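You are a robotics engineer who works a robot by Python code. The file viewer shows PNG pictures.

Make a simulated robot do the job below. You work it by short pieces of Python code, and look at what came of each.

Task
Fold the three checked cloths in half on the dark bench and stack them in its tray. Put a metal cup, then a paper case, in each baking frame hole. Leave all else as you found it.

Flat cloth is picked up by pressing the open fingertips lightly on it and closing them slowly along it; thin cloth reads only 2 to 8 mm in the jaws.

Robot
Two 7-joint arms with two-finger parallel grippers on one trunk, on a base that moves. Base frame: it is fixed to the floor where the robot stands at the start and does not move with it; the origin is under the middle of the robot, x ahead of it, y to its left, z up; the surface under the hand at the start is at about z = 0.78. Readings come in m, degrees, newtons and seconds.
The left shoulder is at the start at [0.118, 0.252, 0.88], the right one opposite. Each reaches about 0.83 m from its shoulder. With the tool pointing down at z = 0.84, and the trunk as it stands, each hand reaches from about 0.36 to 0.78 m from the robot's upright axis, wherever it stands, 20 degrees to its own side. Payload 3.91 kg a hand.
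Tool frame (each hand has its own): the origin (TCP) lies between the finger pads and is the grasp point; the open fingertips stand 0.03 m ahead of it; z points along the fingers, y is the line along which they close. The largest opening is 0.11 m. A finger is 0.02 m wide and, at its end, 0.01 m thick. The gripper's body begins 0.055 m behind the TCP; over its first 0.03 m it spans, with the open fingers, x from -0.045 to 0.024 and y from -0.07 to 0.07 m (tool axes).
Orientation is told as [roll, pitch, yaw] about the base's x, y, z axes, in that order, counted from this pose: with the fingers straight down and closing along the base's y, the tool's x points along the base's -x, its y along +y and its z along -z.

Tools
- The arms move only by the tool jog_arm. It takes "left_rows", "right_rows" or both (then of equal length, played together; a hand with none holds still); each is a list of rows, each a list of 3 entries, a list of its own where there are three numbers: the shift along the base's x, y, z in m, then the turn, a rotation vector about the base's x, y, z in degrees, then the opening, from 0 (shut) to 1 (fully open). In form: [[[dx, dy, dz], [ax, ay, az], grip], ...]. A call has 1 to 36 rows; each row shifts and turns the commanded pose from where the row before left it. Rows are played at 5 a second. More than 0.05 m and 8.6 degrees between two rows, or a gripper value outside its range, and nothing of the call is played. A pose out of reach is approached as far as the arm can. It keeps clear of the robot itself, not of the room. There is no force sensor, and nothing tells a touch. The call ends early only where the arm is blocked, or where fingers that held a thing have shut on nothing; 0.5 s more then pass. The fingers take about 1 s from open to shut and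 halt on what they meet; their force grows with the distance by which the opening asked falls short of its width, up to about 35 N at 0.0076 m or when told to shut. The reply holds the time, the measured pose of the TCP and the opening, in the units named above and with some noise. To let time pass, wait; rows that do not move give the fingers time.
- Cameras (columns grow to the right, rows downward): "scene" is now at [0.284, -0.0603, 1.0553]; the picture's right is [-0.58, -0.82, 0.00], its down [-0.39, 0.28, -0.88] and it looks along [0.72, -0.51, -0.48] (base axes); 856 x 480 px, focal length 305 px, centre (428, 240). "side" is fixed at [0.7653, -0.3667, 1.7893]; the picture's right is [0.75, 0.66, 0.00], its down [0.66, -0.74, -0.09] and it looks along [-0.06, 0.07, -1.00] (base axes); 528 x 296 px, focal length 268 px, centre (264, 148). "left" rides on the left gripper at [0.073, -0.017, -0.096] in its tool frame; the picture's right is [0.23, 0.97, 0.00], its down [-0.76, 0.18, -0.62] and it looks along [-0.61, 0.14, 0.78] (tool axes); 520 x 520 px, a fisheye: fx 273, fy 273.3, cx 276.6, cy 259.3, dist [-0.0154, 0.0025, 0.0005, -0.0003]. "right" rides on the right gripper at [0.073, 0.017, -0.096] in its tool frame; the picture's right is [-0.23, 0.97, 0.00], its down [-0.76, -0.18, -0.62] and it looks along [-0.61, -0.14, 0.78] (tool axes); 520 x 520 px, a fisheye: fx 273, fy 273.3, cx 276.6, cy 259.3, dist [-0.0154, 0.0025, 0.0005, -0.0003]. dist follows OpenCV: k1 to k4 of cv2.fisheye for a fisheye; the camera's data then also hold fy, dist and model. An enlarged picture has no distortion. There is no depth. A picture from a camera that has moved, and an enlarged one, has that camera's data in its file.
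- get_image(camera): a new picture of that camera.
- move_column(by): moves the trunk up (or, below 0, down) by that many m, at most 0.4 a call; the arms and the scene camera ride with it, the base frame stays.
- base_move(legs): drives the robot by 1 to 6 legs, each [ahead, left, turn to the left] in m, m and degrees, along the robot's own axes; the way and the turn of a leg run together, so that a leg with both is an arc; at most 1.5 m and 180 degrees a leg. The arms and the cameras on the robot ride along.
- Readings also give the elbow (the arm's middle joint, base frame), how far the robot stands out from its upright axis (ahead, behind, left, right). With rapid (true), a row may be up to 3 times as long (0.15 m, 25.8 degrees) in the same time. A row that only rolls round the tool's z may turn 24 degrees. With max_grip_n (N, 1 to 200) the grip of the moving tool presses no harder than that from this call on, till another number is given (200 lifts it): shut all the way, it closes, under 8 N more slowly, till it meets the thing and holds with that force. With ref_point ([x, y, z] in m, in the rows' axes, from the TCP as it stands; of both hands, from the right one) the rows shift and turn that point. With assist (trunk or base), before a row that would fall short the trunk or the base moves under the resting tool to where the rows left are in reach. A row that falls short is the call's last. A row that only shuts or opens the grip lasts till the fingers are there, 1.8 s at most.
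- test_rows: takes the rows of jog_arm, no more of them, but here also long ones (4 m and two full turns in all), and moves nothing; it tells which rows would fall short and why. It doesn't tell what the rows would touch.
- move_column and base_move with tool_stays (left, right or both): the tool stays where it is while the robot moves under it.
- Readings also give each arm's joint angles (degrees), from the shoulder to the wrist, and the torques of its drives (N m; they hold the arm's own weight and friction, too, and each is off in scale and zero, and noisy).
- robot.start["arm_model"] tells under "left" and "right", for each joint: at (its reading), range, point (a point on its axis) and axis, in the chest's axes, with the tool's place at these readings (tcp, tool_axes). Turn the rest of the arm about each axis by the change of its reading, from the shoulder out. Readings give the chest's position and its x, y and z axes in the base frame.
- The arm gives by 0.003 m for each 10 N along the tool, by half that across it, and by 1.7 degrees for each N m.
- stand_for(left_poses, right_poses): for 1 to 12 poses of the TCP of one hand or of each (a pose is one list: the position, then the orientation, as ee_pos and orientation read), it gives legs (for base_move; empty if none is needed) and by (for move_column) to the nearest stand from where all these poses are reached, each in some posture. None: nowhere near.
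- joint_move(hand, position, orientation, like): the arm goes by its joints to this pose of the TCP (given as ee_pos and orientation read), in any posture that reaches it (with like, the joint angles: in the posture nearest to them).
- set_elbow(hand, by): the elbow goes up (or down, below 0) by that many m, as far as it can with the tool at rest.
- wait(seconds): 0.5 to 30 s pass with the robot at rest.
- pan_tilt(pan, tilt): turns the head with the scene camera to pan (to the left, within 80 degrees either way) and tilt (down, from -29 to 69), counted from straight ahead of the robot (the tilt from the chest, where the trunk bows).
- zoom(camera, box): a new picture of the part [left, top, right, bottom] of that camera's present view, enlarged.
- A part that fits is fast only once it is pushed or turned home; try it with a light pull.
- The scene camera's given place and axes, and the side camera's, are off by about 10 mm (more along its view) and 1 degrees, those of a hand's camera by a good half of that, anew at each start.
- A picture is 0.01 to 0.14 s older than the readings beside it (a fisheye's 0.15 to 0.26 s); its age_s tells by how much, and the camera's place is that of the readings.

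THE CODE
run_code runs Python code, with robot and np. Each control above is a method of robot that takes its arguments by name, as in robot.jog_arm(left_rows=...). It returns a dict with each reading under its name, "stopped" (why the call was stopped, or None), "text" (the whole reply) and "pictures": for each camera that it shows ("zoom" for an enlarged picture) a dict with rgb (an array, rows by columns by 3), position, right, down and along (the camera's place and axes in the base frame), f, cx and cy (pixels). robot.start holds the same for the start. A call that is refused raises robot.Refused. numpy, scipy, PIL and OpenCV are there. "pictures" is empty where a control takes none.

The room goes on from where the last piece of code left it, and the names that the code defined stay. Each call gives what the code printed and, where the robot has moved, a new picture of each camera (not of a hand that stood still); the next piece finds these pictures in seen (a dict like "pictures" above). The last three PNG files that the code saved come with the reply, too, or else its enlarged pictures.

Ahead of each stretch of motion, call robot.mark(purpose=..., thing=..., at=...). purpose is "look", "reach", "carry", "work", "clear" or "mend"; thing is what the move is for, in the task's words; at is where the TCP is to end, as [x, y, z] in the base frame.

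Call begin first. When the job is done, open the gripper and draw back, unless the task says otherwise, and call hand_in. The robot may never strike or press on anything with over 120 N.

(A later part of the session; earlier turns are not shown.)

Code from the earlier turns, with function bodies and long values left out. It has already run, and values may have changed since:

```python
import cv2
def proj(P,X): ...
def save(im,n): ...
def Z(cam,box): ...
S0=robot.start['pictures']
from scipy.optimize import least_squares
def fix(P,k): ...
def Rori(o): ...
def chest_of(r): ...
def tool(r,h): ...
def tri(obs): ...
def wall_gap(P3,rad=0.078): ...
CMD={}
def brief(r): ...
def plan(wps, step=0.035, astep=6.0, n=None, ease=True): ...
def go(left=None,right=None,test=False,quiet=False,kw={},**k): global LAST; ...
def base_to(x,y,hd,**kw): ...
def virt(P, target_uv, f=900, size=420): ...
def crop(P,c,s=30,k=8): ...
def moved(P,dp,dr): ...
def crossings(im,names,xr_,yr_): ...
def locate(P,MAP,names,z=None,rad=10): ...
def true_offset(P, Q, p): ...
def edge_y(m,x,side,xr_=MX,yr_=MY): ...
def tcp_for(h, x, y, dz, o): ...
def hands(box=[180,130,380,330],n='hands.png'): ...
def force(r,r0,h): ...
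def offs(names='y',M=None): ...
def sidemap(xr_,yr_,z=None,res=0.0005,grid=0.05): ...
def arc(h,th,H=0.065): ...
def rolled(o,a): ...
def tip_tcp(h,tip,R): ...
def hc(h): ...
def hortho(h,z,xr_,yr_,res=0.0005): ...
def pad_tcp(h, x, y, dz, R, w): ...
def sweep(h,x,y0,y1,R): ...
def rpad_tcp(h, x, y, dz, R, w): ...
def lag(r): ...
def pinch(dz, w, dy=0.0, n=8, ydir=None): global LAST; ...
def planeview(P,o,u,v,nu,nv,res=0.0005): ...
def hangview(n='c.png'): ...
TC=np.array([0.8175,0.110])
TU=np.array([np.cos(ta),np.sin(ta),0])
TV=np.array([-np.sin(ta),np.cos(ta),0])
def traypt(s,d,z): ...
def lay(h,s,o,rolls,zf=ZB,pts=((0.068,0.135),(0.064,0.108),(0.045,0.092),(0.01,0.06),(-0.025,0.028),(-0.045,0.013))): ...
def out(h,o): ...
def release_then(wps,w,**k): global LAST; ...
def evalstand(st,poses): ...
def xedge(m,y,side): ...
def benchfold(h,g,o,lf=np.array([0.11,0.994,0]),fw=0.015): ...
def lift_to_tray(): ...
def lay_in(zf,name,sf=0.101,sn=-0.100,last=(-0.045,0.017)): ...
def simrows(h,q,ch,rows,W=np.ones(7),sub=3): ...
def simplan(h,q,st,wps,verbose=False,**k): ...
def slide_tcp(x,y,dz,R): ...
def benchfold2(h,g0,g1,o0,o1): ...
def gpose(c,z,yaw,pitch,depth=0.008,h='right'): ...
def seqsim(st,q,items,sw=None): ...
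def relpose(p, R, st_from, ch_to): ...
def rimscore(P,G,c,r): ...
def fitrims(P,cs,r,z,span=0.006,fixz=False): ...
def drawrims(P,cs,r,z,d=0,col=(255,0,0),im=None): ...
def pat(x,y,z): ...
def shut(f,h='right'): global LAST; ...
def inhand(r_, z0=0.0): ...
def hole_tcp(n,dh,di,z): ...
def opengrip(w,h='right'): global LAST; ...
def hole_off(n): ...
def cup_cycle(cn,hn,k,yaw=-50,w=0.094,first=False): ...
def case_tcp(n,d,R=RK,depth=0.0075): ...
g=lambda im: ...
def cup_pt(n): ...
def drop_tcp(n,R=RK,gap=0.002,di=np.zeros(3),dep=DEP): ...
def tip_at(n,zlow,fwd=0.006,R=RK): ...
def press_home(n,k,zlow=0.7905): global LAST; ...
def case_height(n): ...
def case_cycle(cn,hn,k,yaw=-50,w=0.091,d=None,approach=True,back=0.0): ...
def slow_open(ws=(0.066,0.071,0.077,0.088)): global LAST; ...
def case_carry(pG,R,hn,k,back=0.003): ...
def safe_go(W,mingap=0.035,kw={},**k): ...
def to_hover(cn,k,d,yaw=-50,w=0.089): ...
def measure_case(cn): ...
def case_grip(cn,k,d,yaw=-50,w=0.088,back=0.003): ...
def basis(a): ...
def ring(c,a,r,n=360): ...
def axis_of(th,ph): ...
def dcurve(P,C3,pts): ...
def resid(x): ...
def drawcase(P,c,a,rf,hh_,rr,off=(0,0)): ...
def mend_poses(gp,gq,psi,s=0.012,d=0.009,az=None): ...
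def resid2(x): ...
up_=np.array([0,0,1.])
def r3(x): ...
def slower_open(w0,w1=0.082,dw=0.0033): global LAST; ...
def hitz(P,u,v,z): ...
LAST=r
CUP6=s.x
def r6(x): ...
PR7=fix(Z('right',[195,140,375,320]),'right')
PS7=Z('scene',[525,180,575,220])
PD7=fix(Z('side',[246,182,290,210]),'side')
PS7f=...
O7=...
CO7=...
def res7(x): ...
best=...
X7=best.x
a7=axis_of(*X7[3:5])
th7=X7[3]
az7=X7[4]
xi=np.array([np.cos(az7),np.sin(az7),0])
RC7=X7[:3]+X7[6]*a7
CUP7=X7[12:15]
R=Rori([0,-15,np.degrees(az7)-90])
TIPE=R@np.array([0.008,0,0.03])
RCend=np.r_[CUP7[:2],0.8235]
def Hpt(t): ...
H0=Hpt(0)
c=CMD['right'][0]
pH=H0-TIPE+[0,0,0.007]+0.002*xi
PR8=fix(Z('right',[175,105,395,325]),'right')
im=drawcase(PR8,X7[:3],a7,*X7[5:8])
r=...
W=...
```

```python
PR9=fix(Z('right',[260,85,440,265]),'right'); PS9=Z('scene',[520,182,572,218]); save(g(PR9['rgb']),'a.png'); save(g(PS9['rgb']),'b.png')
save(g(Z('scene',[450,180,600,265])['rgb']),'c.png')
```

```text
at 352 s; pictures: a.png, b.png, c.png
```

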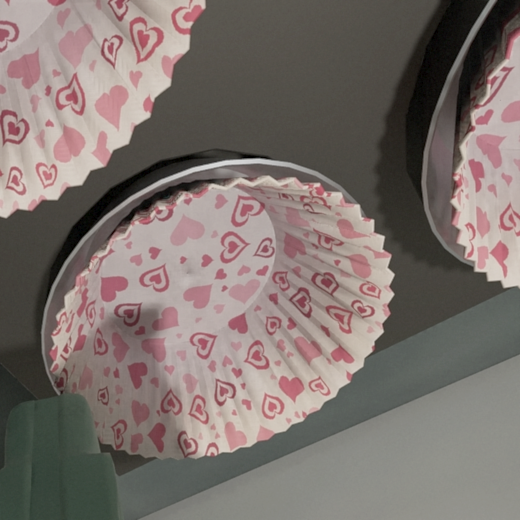

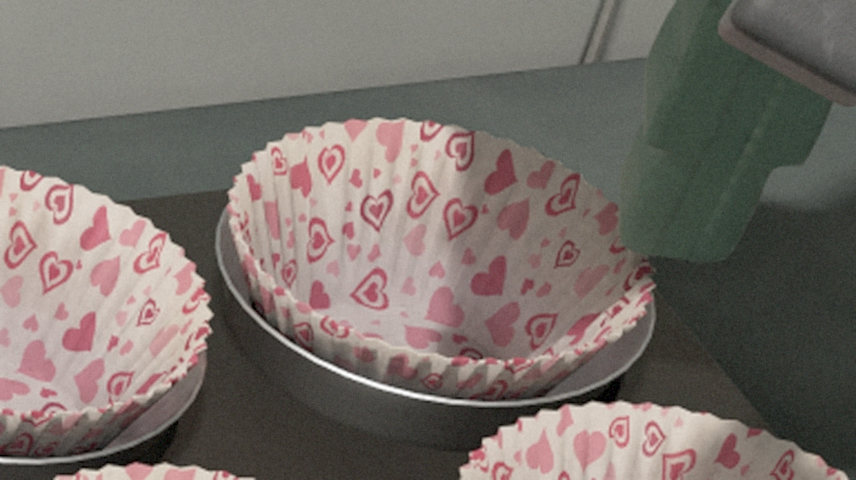

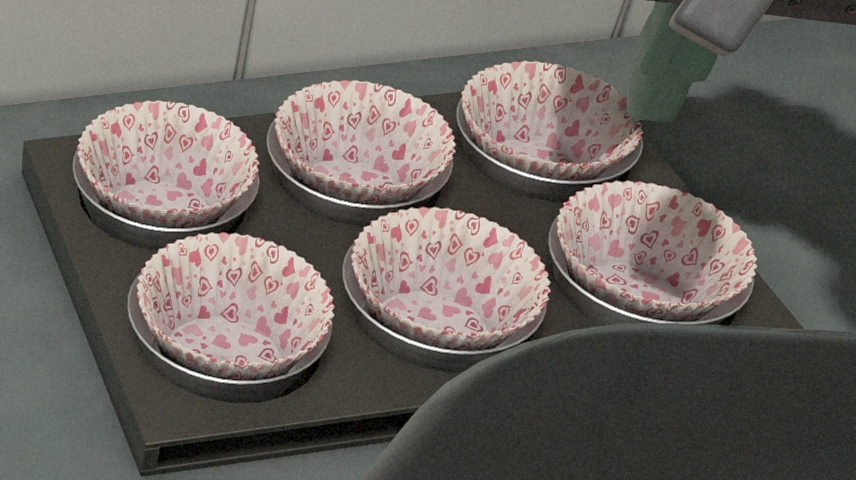

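```python
try: PS9f=fix(PS9,'scene')
except Exception: PS9f=PS9
O7=[(PR9,'r',[(55,350),(70,300),(100,255),(150,212),(210,185),(270,180),(330,193),(372,222),(390,265),(388,315),(360,370),(310,415),(250,445),(190,458),(130,455)],1,0),
    (PR9,'f',[(275,250),(265,285),(240,312),(200,335),(150,342),(110,325),(98,290),(265,210)],0.5,0),
    (PS9f,'r',[(230,200),(255,158),(320,126),(390,119),(470,130),(540,157),(600,195),(652,275),(630,318),(560,355),(480,362),(400,347),(320,315),(260,270)],0.6,1)]
CO7=[(PR9,[(42,330),(55,275),(95,228),(150,188),(220,163),(280,163),(330,183),(50,380)],1,0),
     (PS9f,[(217,240),(228,285),(280,340),(360,381),(450,401),(540,400),(610,378),(650,335)],0.6,1)]
x0=np.r_[CUP7[:2],0.789,0.05,4.0,0.025,0.0345,0.0375,0,-32,0,0,CUP7]
s=least_squares(res7,x0,x_scale=[1e-3]*3+[0.03,0.3]+[1e-3]*3+[5]*4+[1e-3]*3,loss='soft_l1'); X9=s.x; a9=axis_of(*X9[3:5])
print(round(s.cost,2),'floor',X9[:3].round(4),'rim',(X9[:3]+X9[6]*a9).round(4),'tilt',np.degrees(X9[3:5]).round(1),X9[5:8].round(4),'cup',X9[12:].round(4))
```

```text
2.64 floor [ 0.8277 -0.4137  0.7873] rim [ 0.8277 -0.4137  0.8222] tilt [  0.  186.8] [0.0239 0.0349 0.0379] cup [ 0.8294 -0.416   0.8125]
at 352 s; pictures: none, as the robot has not moved
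```

```python
c=CMD['right'][0]; RE=Rori([0,-15,-10])
for pe in ([0.66,-0.33,0.99],[0.68,-0.28,1.0],[0.62,-0.22,1.0]):
    W=[(c+[0,0,0.04]-0.003*xi,None,0.0),(c+[-0.04,0.025,0.095],None,0.04),(np.array(pe),RE,0.11)]
    q2,info=simplan('right',LAST['right_joint angles'],chest_of(LAST),W); rows,_=plan({'right':W})
    print(pe,info,q2.round(0),len(rows['right_rows']),robot.test_rows(**rows)['text'])
```

```text
[0.66, -0.33, 0.99] gap 0.055 err 0.000 J2 102..120 J4 83..129 J6 -88 J7 47..53 J5 79..84 elbow z 1.12 sw 85 [116. 121. -79. 129.  85. -88.  53.] 10 every row is in reach
[0.68, -0.28, 1.0] gap 0.067 err 0.000 J2 102..113 J4 83..128 J6 -91 J7 47..61 J5 79..84 elbow z 1.12 sw 84 [116. 111. -76. 129.  85. -92.  62.] 11 every row is in reach
[0.62, -0.22, 1.0] gap 0.063 err 0.000 J2 102..115 J4 83..142 J6 -95 J7 47..79 J5 79..87 elbow z 1.12 sw 84 [116. 107. -74. 143.  87. -96.  79.] 14 every row is in reach
at 352 s; pictures: scene, side
```

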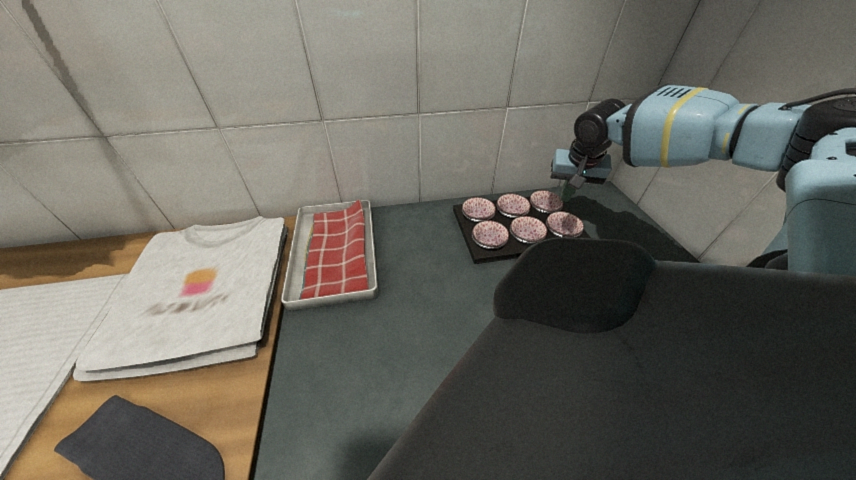

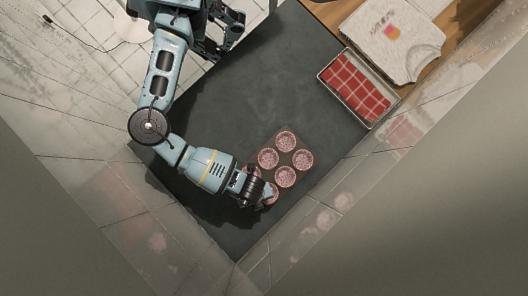

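```python
pe=np.array([0.67,-0.27,1.0])
W=[(c+[0,0,0.04]-0.003*xi,None,0.0),(c+[-0.04,0.025,0.095],None,0.04),(pe,RE,0.11)]
CMD['left']=tool(LAST,'left') if np.linalg.norm(CMD['left'][0]-np.array(LAST['left_ee_pos']))>0.01 else CMD['left']
WL_=[(None,None,0.05),(None,None,0.08),(None,None,0.11)]
robot.mark(purpose='clear',thing='paper cases and baking frame',at=pe.tolist())
r=go(left=WL_,right=W,kw=dict(max_grip_n=200))
print('gap',wall_gap(r['right_elbow']))
save(g(Z('scene',[450,180,600,265])['rgb']),'a.png'); save(g(Z('scene',[250,185,410,320])['rgb']),'b.png'); save(g(Z('side',[305,35,425,135])['rgb']),'c.png')
```

```text
t 354.6 stopped None ["left joints allow a turn about the tool's z of: [230.0, -120.0]", "right joints allow a turn about the tool's z of: [100.0, -230.0]"]
  left [0.3341 0.493  0.98  ] [0.0, -10.1, 35.0] open 0.1081 elbow [0.026 0.564 1.075]  q [99, 59, -59, 120, 80, -102, 56]
  right [ 0.6697 -0.2696  1.0003] [-0.3, -15.3, -9.8] open 0.11 elbow [ 0.429 -0.496  1.129] gap 0.074 q [118, 111, -78, 131, 84, -93, 65]
gap 0.07366840000000008
at 355 s; pictures: scene, right, left, side, a.png, b.png, c.png
```

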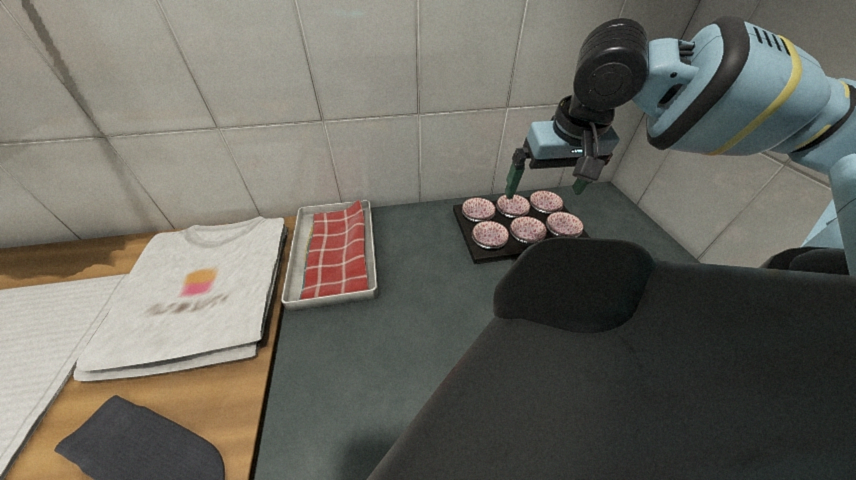

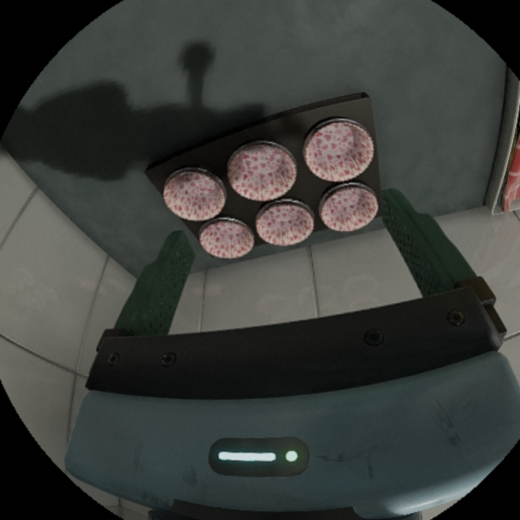

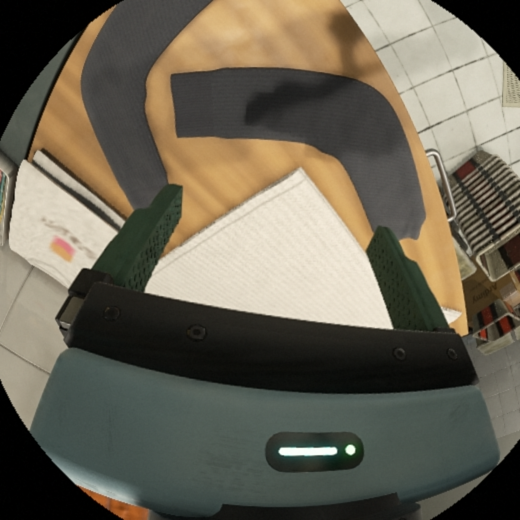

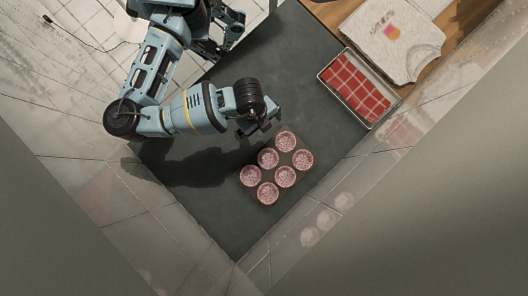

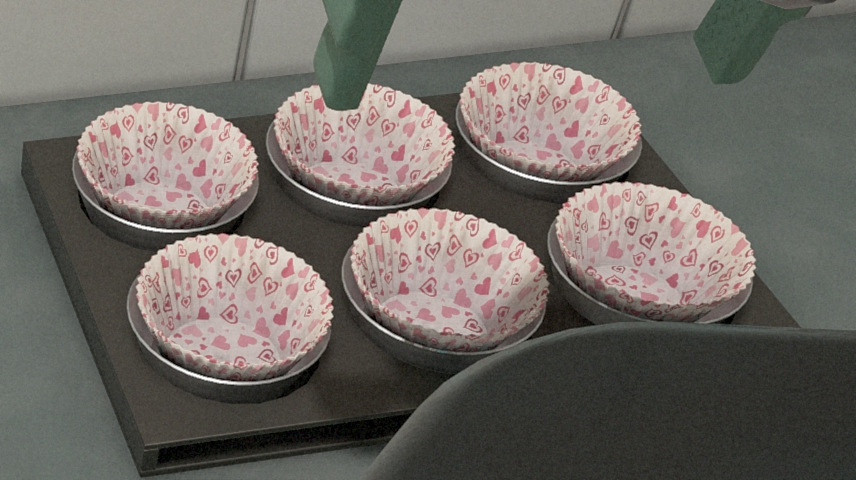

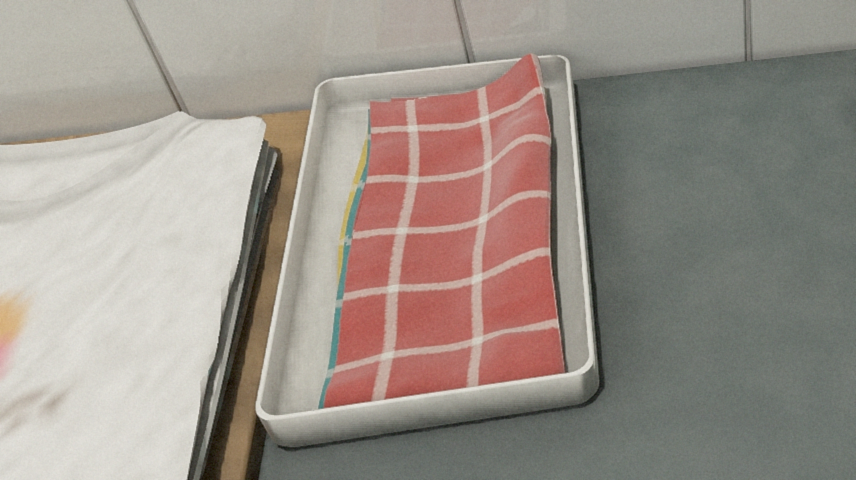

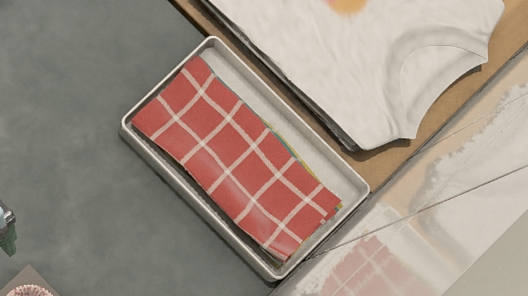

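```python
PSa=Z('scene',[325,190,385,235]); PDa=fix(Z('side',[345,100,395,135]),'side')
try: PSaf=fix(PSa,'scene')
except Exception as e: PSaf=PSa; print(e)
save(g(PSa['rgb']),'a.png'); save(g(PDa['rgb']),'b.png')
P=hc('right'); save(g(Z('right',[440,110,520,230])['rgb']),'c.png')
print(TC,TU,TV)
```

```text
[0.8175 0.11  ] [ 0.99663739 -0.08193851  0.        ] [0.08193851 0.99663739 0.        ]
at 355 s; pictures: a.png, b.png, c.png
```

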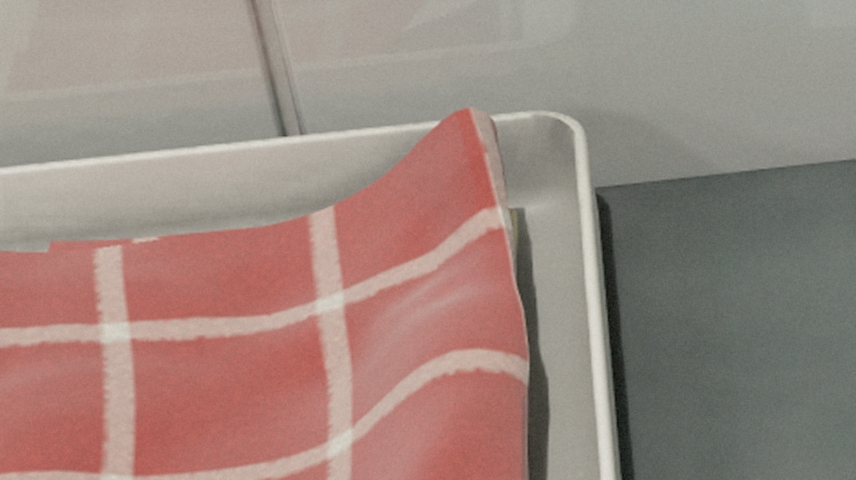

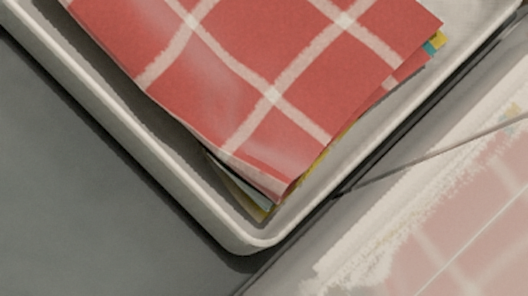

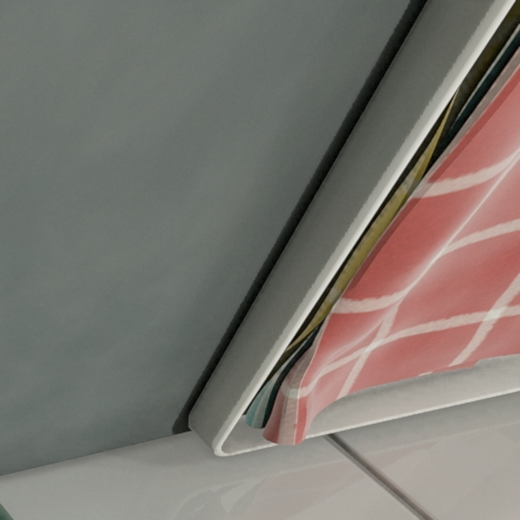

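```python
PRa=fix(Z('right',[440,110,520,230]),'right')
for nm,a_,b_,c_2 in (('cloth corner',(470,108),(280,203),(300,442)),('tray rim corner',(568,120),(250,247),(218,454)),('cloth mid far edge',(320,208),(328,142),None)):
    o=[(PSaf,*a_),(PDa,*b_)]
    print(nm,tri(o).round(4), tri([(PDa,*b_),(PRa,*c_2)]).round(4) if c_2 else '')
save(g(Z('side',[225,115,325,215])['rgb']),'a.png')
a0=S0['side']['rgb']; a1=robot.get_image(camera='side')['pictures']['side']['rgb']
save(cv2.resize(np.vstack([a0,a1]),None,fx=1.7,fy=1.7,interpolation=cv2.INTER_CUBIC),'b.png')
```

```text
cloth corner [0.9438 0.0366 0.815 ] [0.9354 0.037  0.8298]
tray rim corner [0.9479 0.0156 0.8049] [0.9423 0.0146 0.8181]
cloth mid far edge [0.9449 0.0777 0.7941]
at 355 s; pictures: a.png, b.png
```

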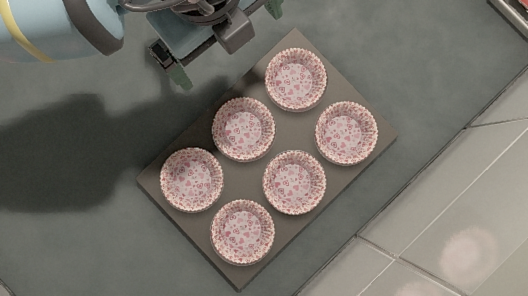

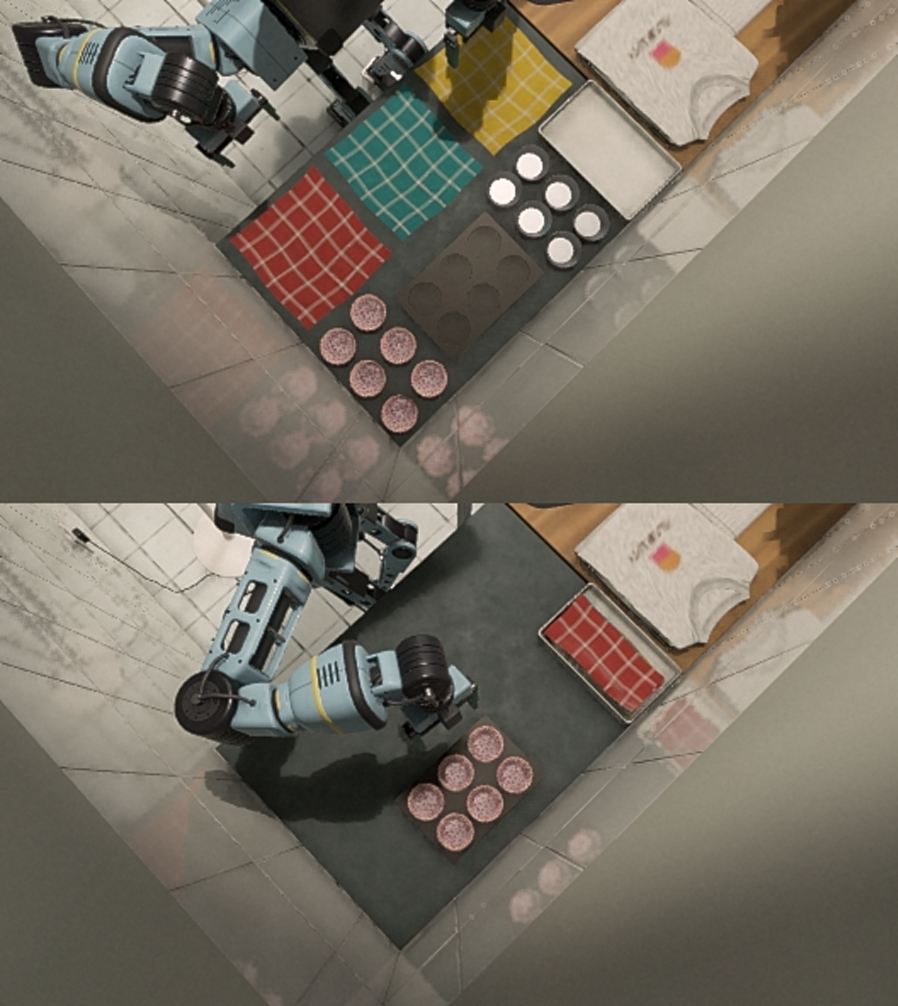

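Request:
hand_in()

```text
Handed in.
```

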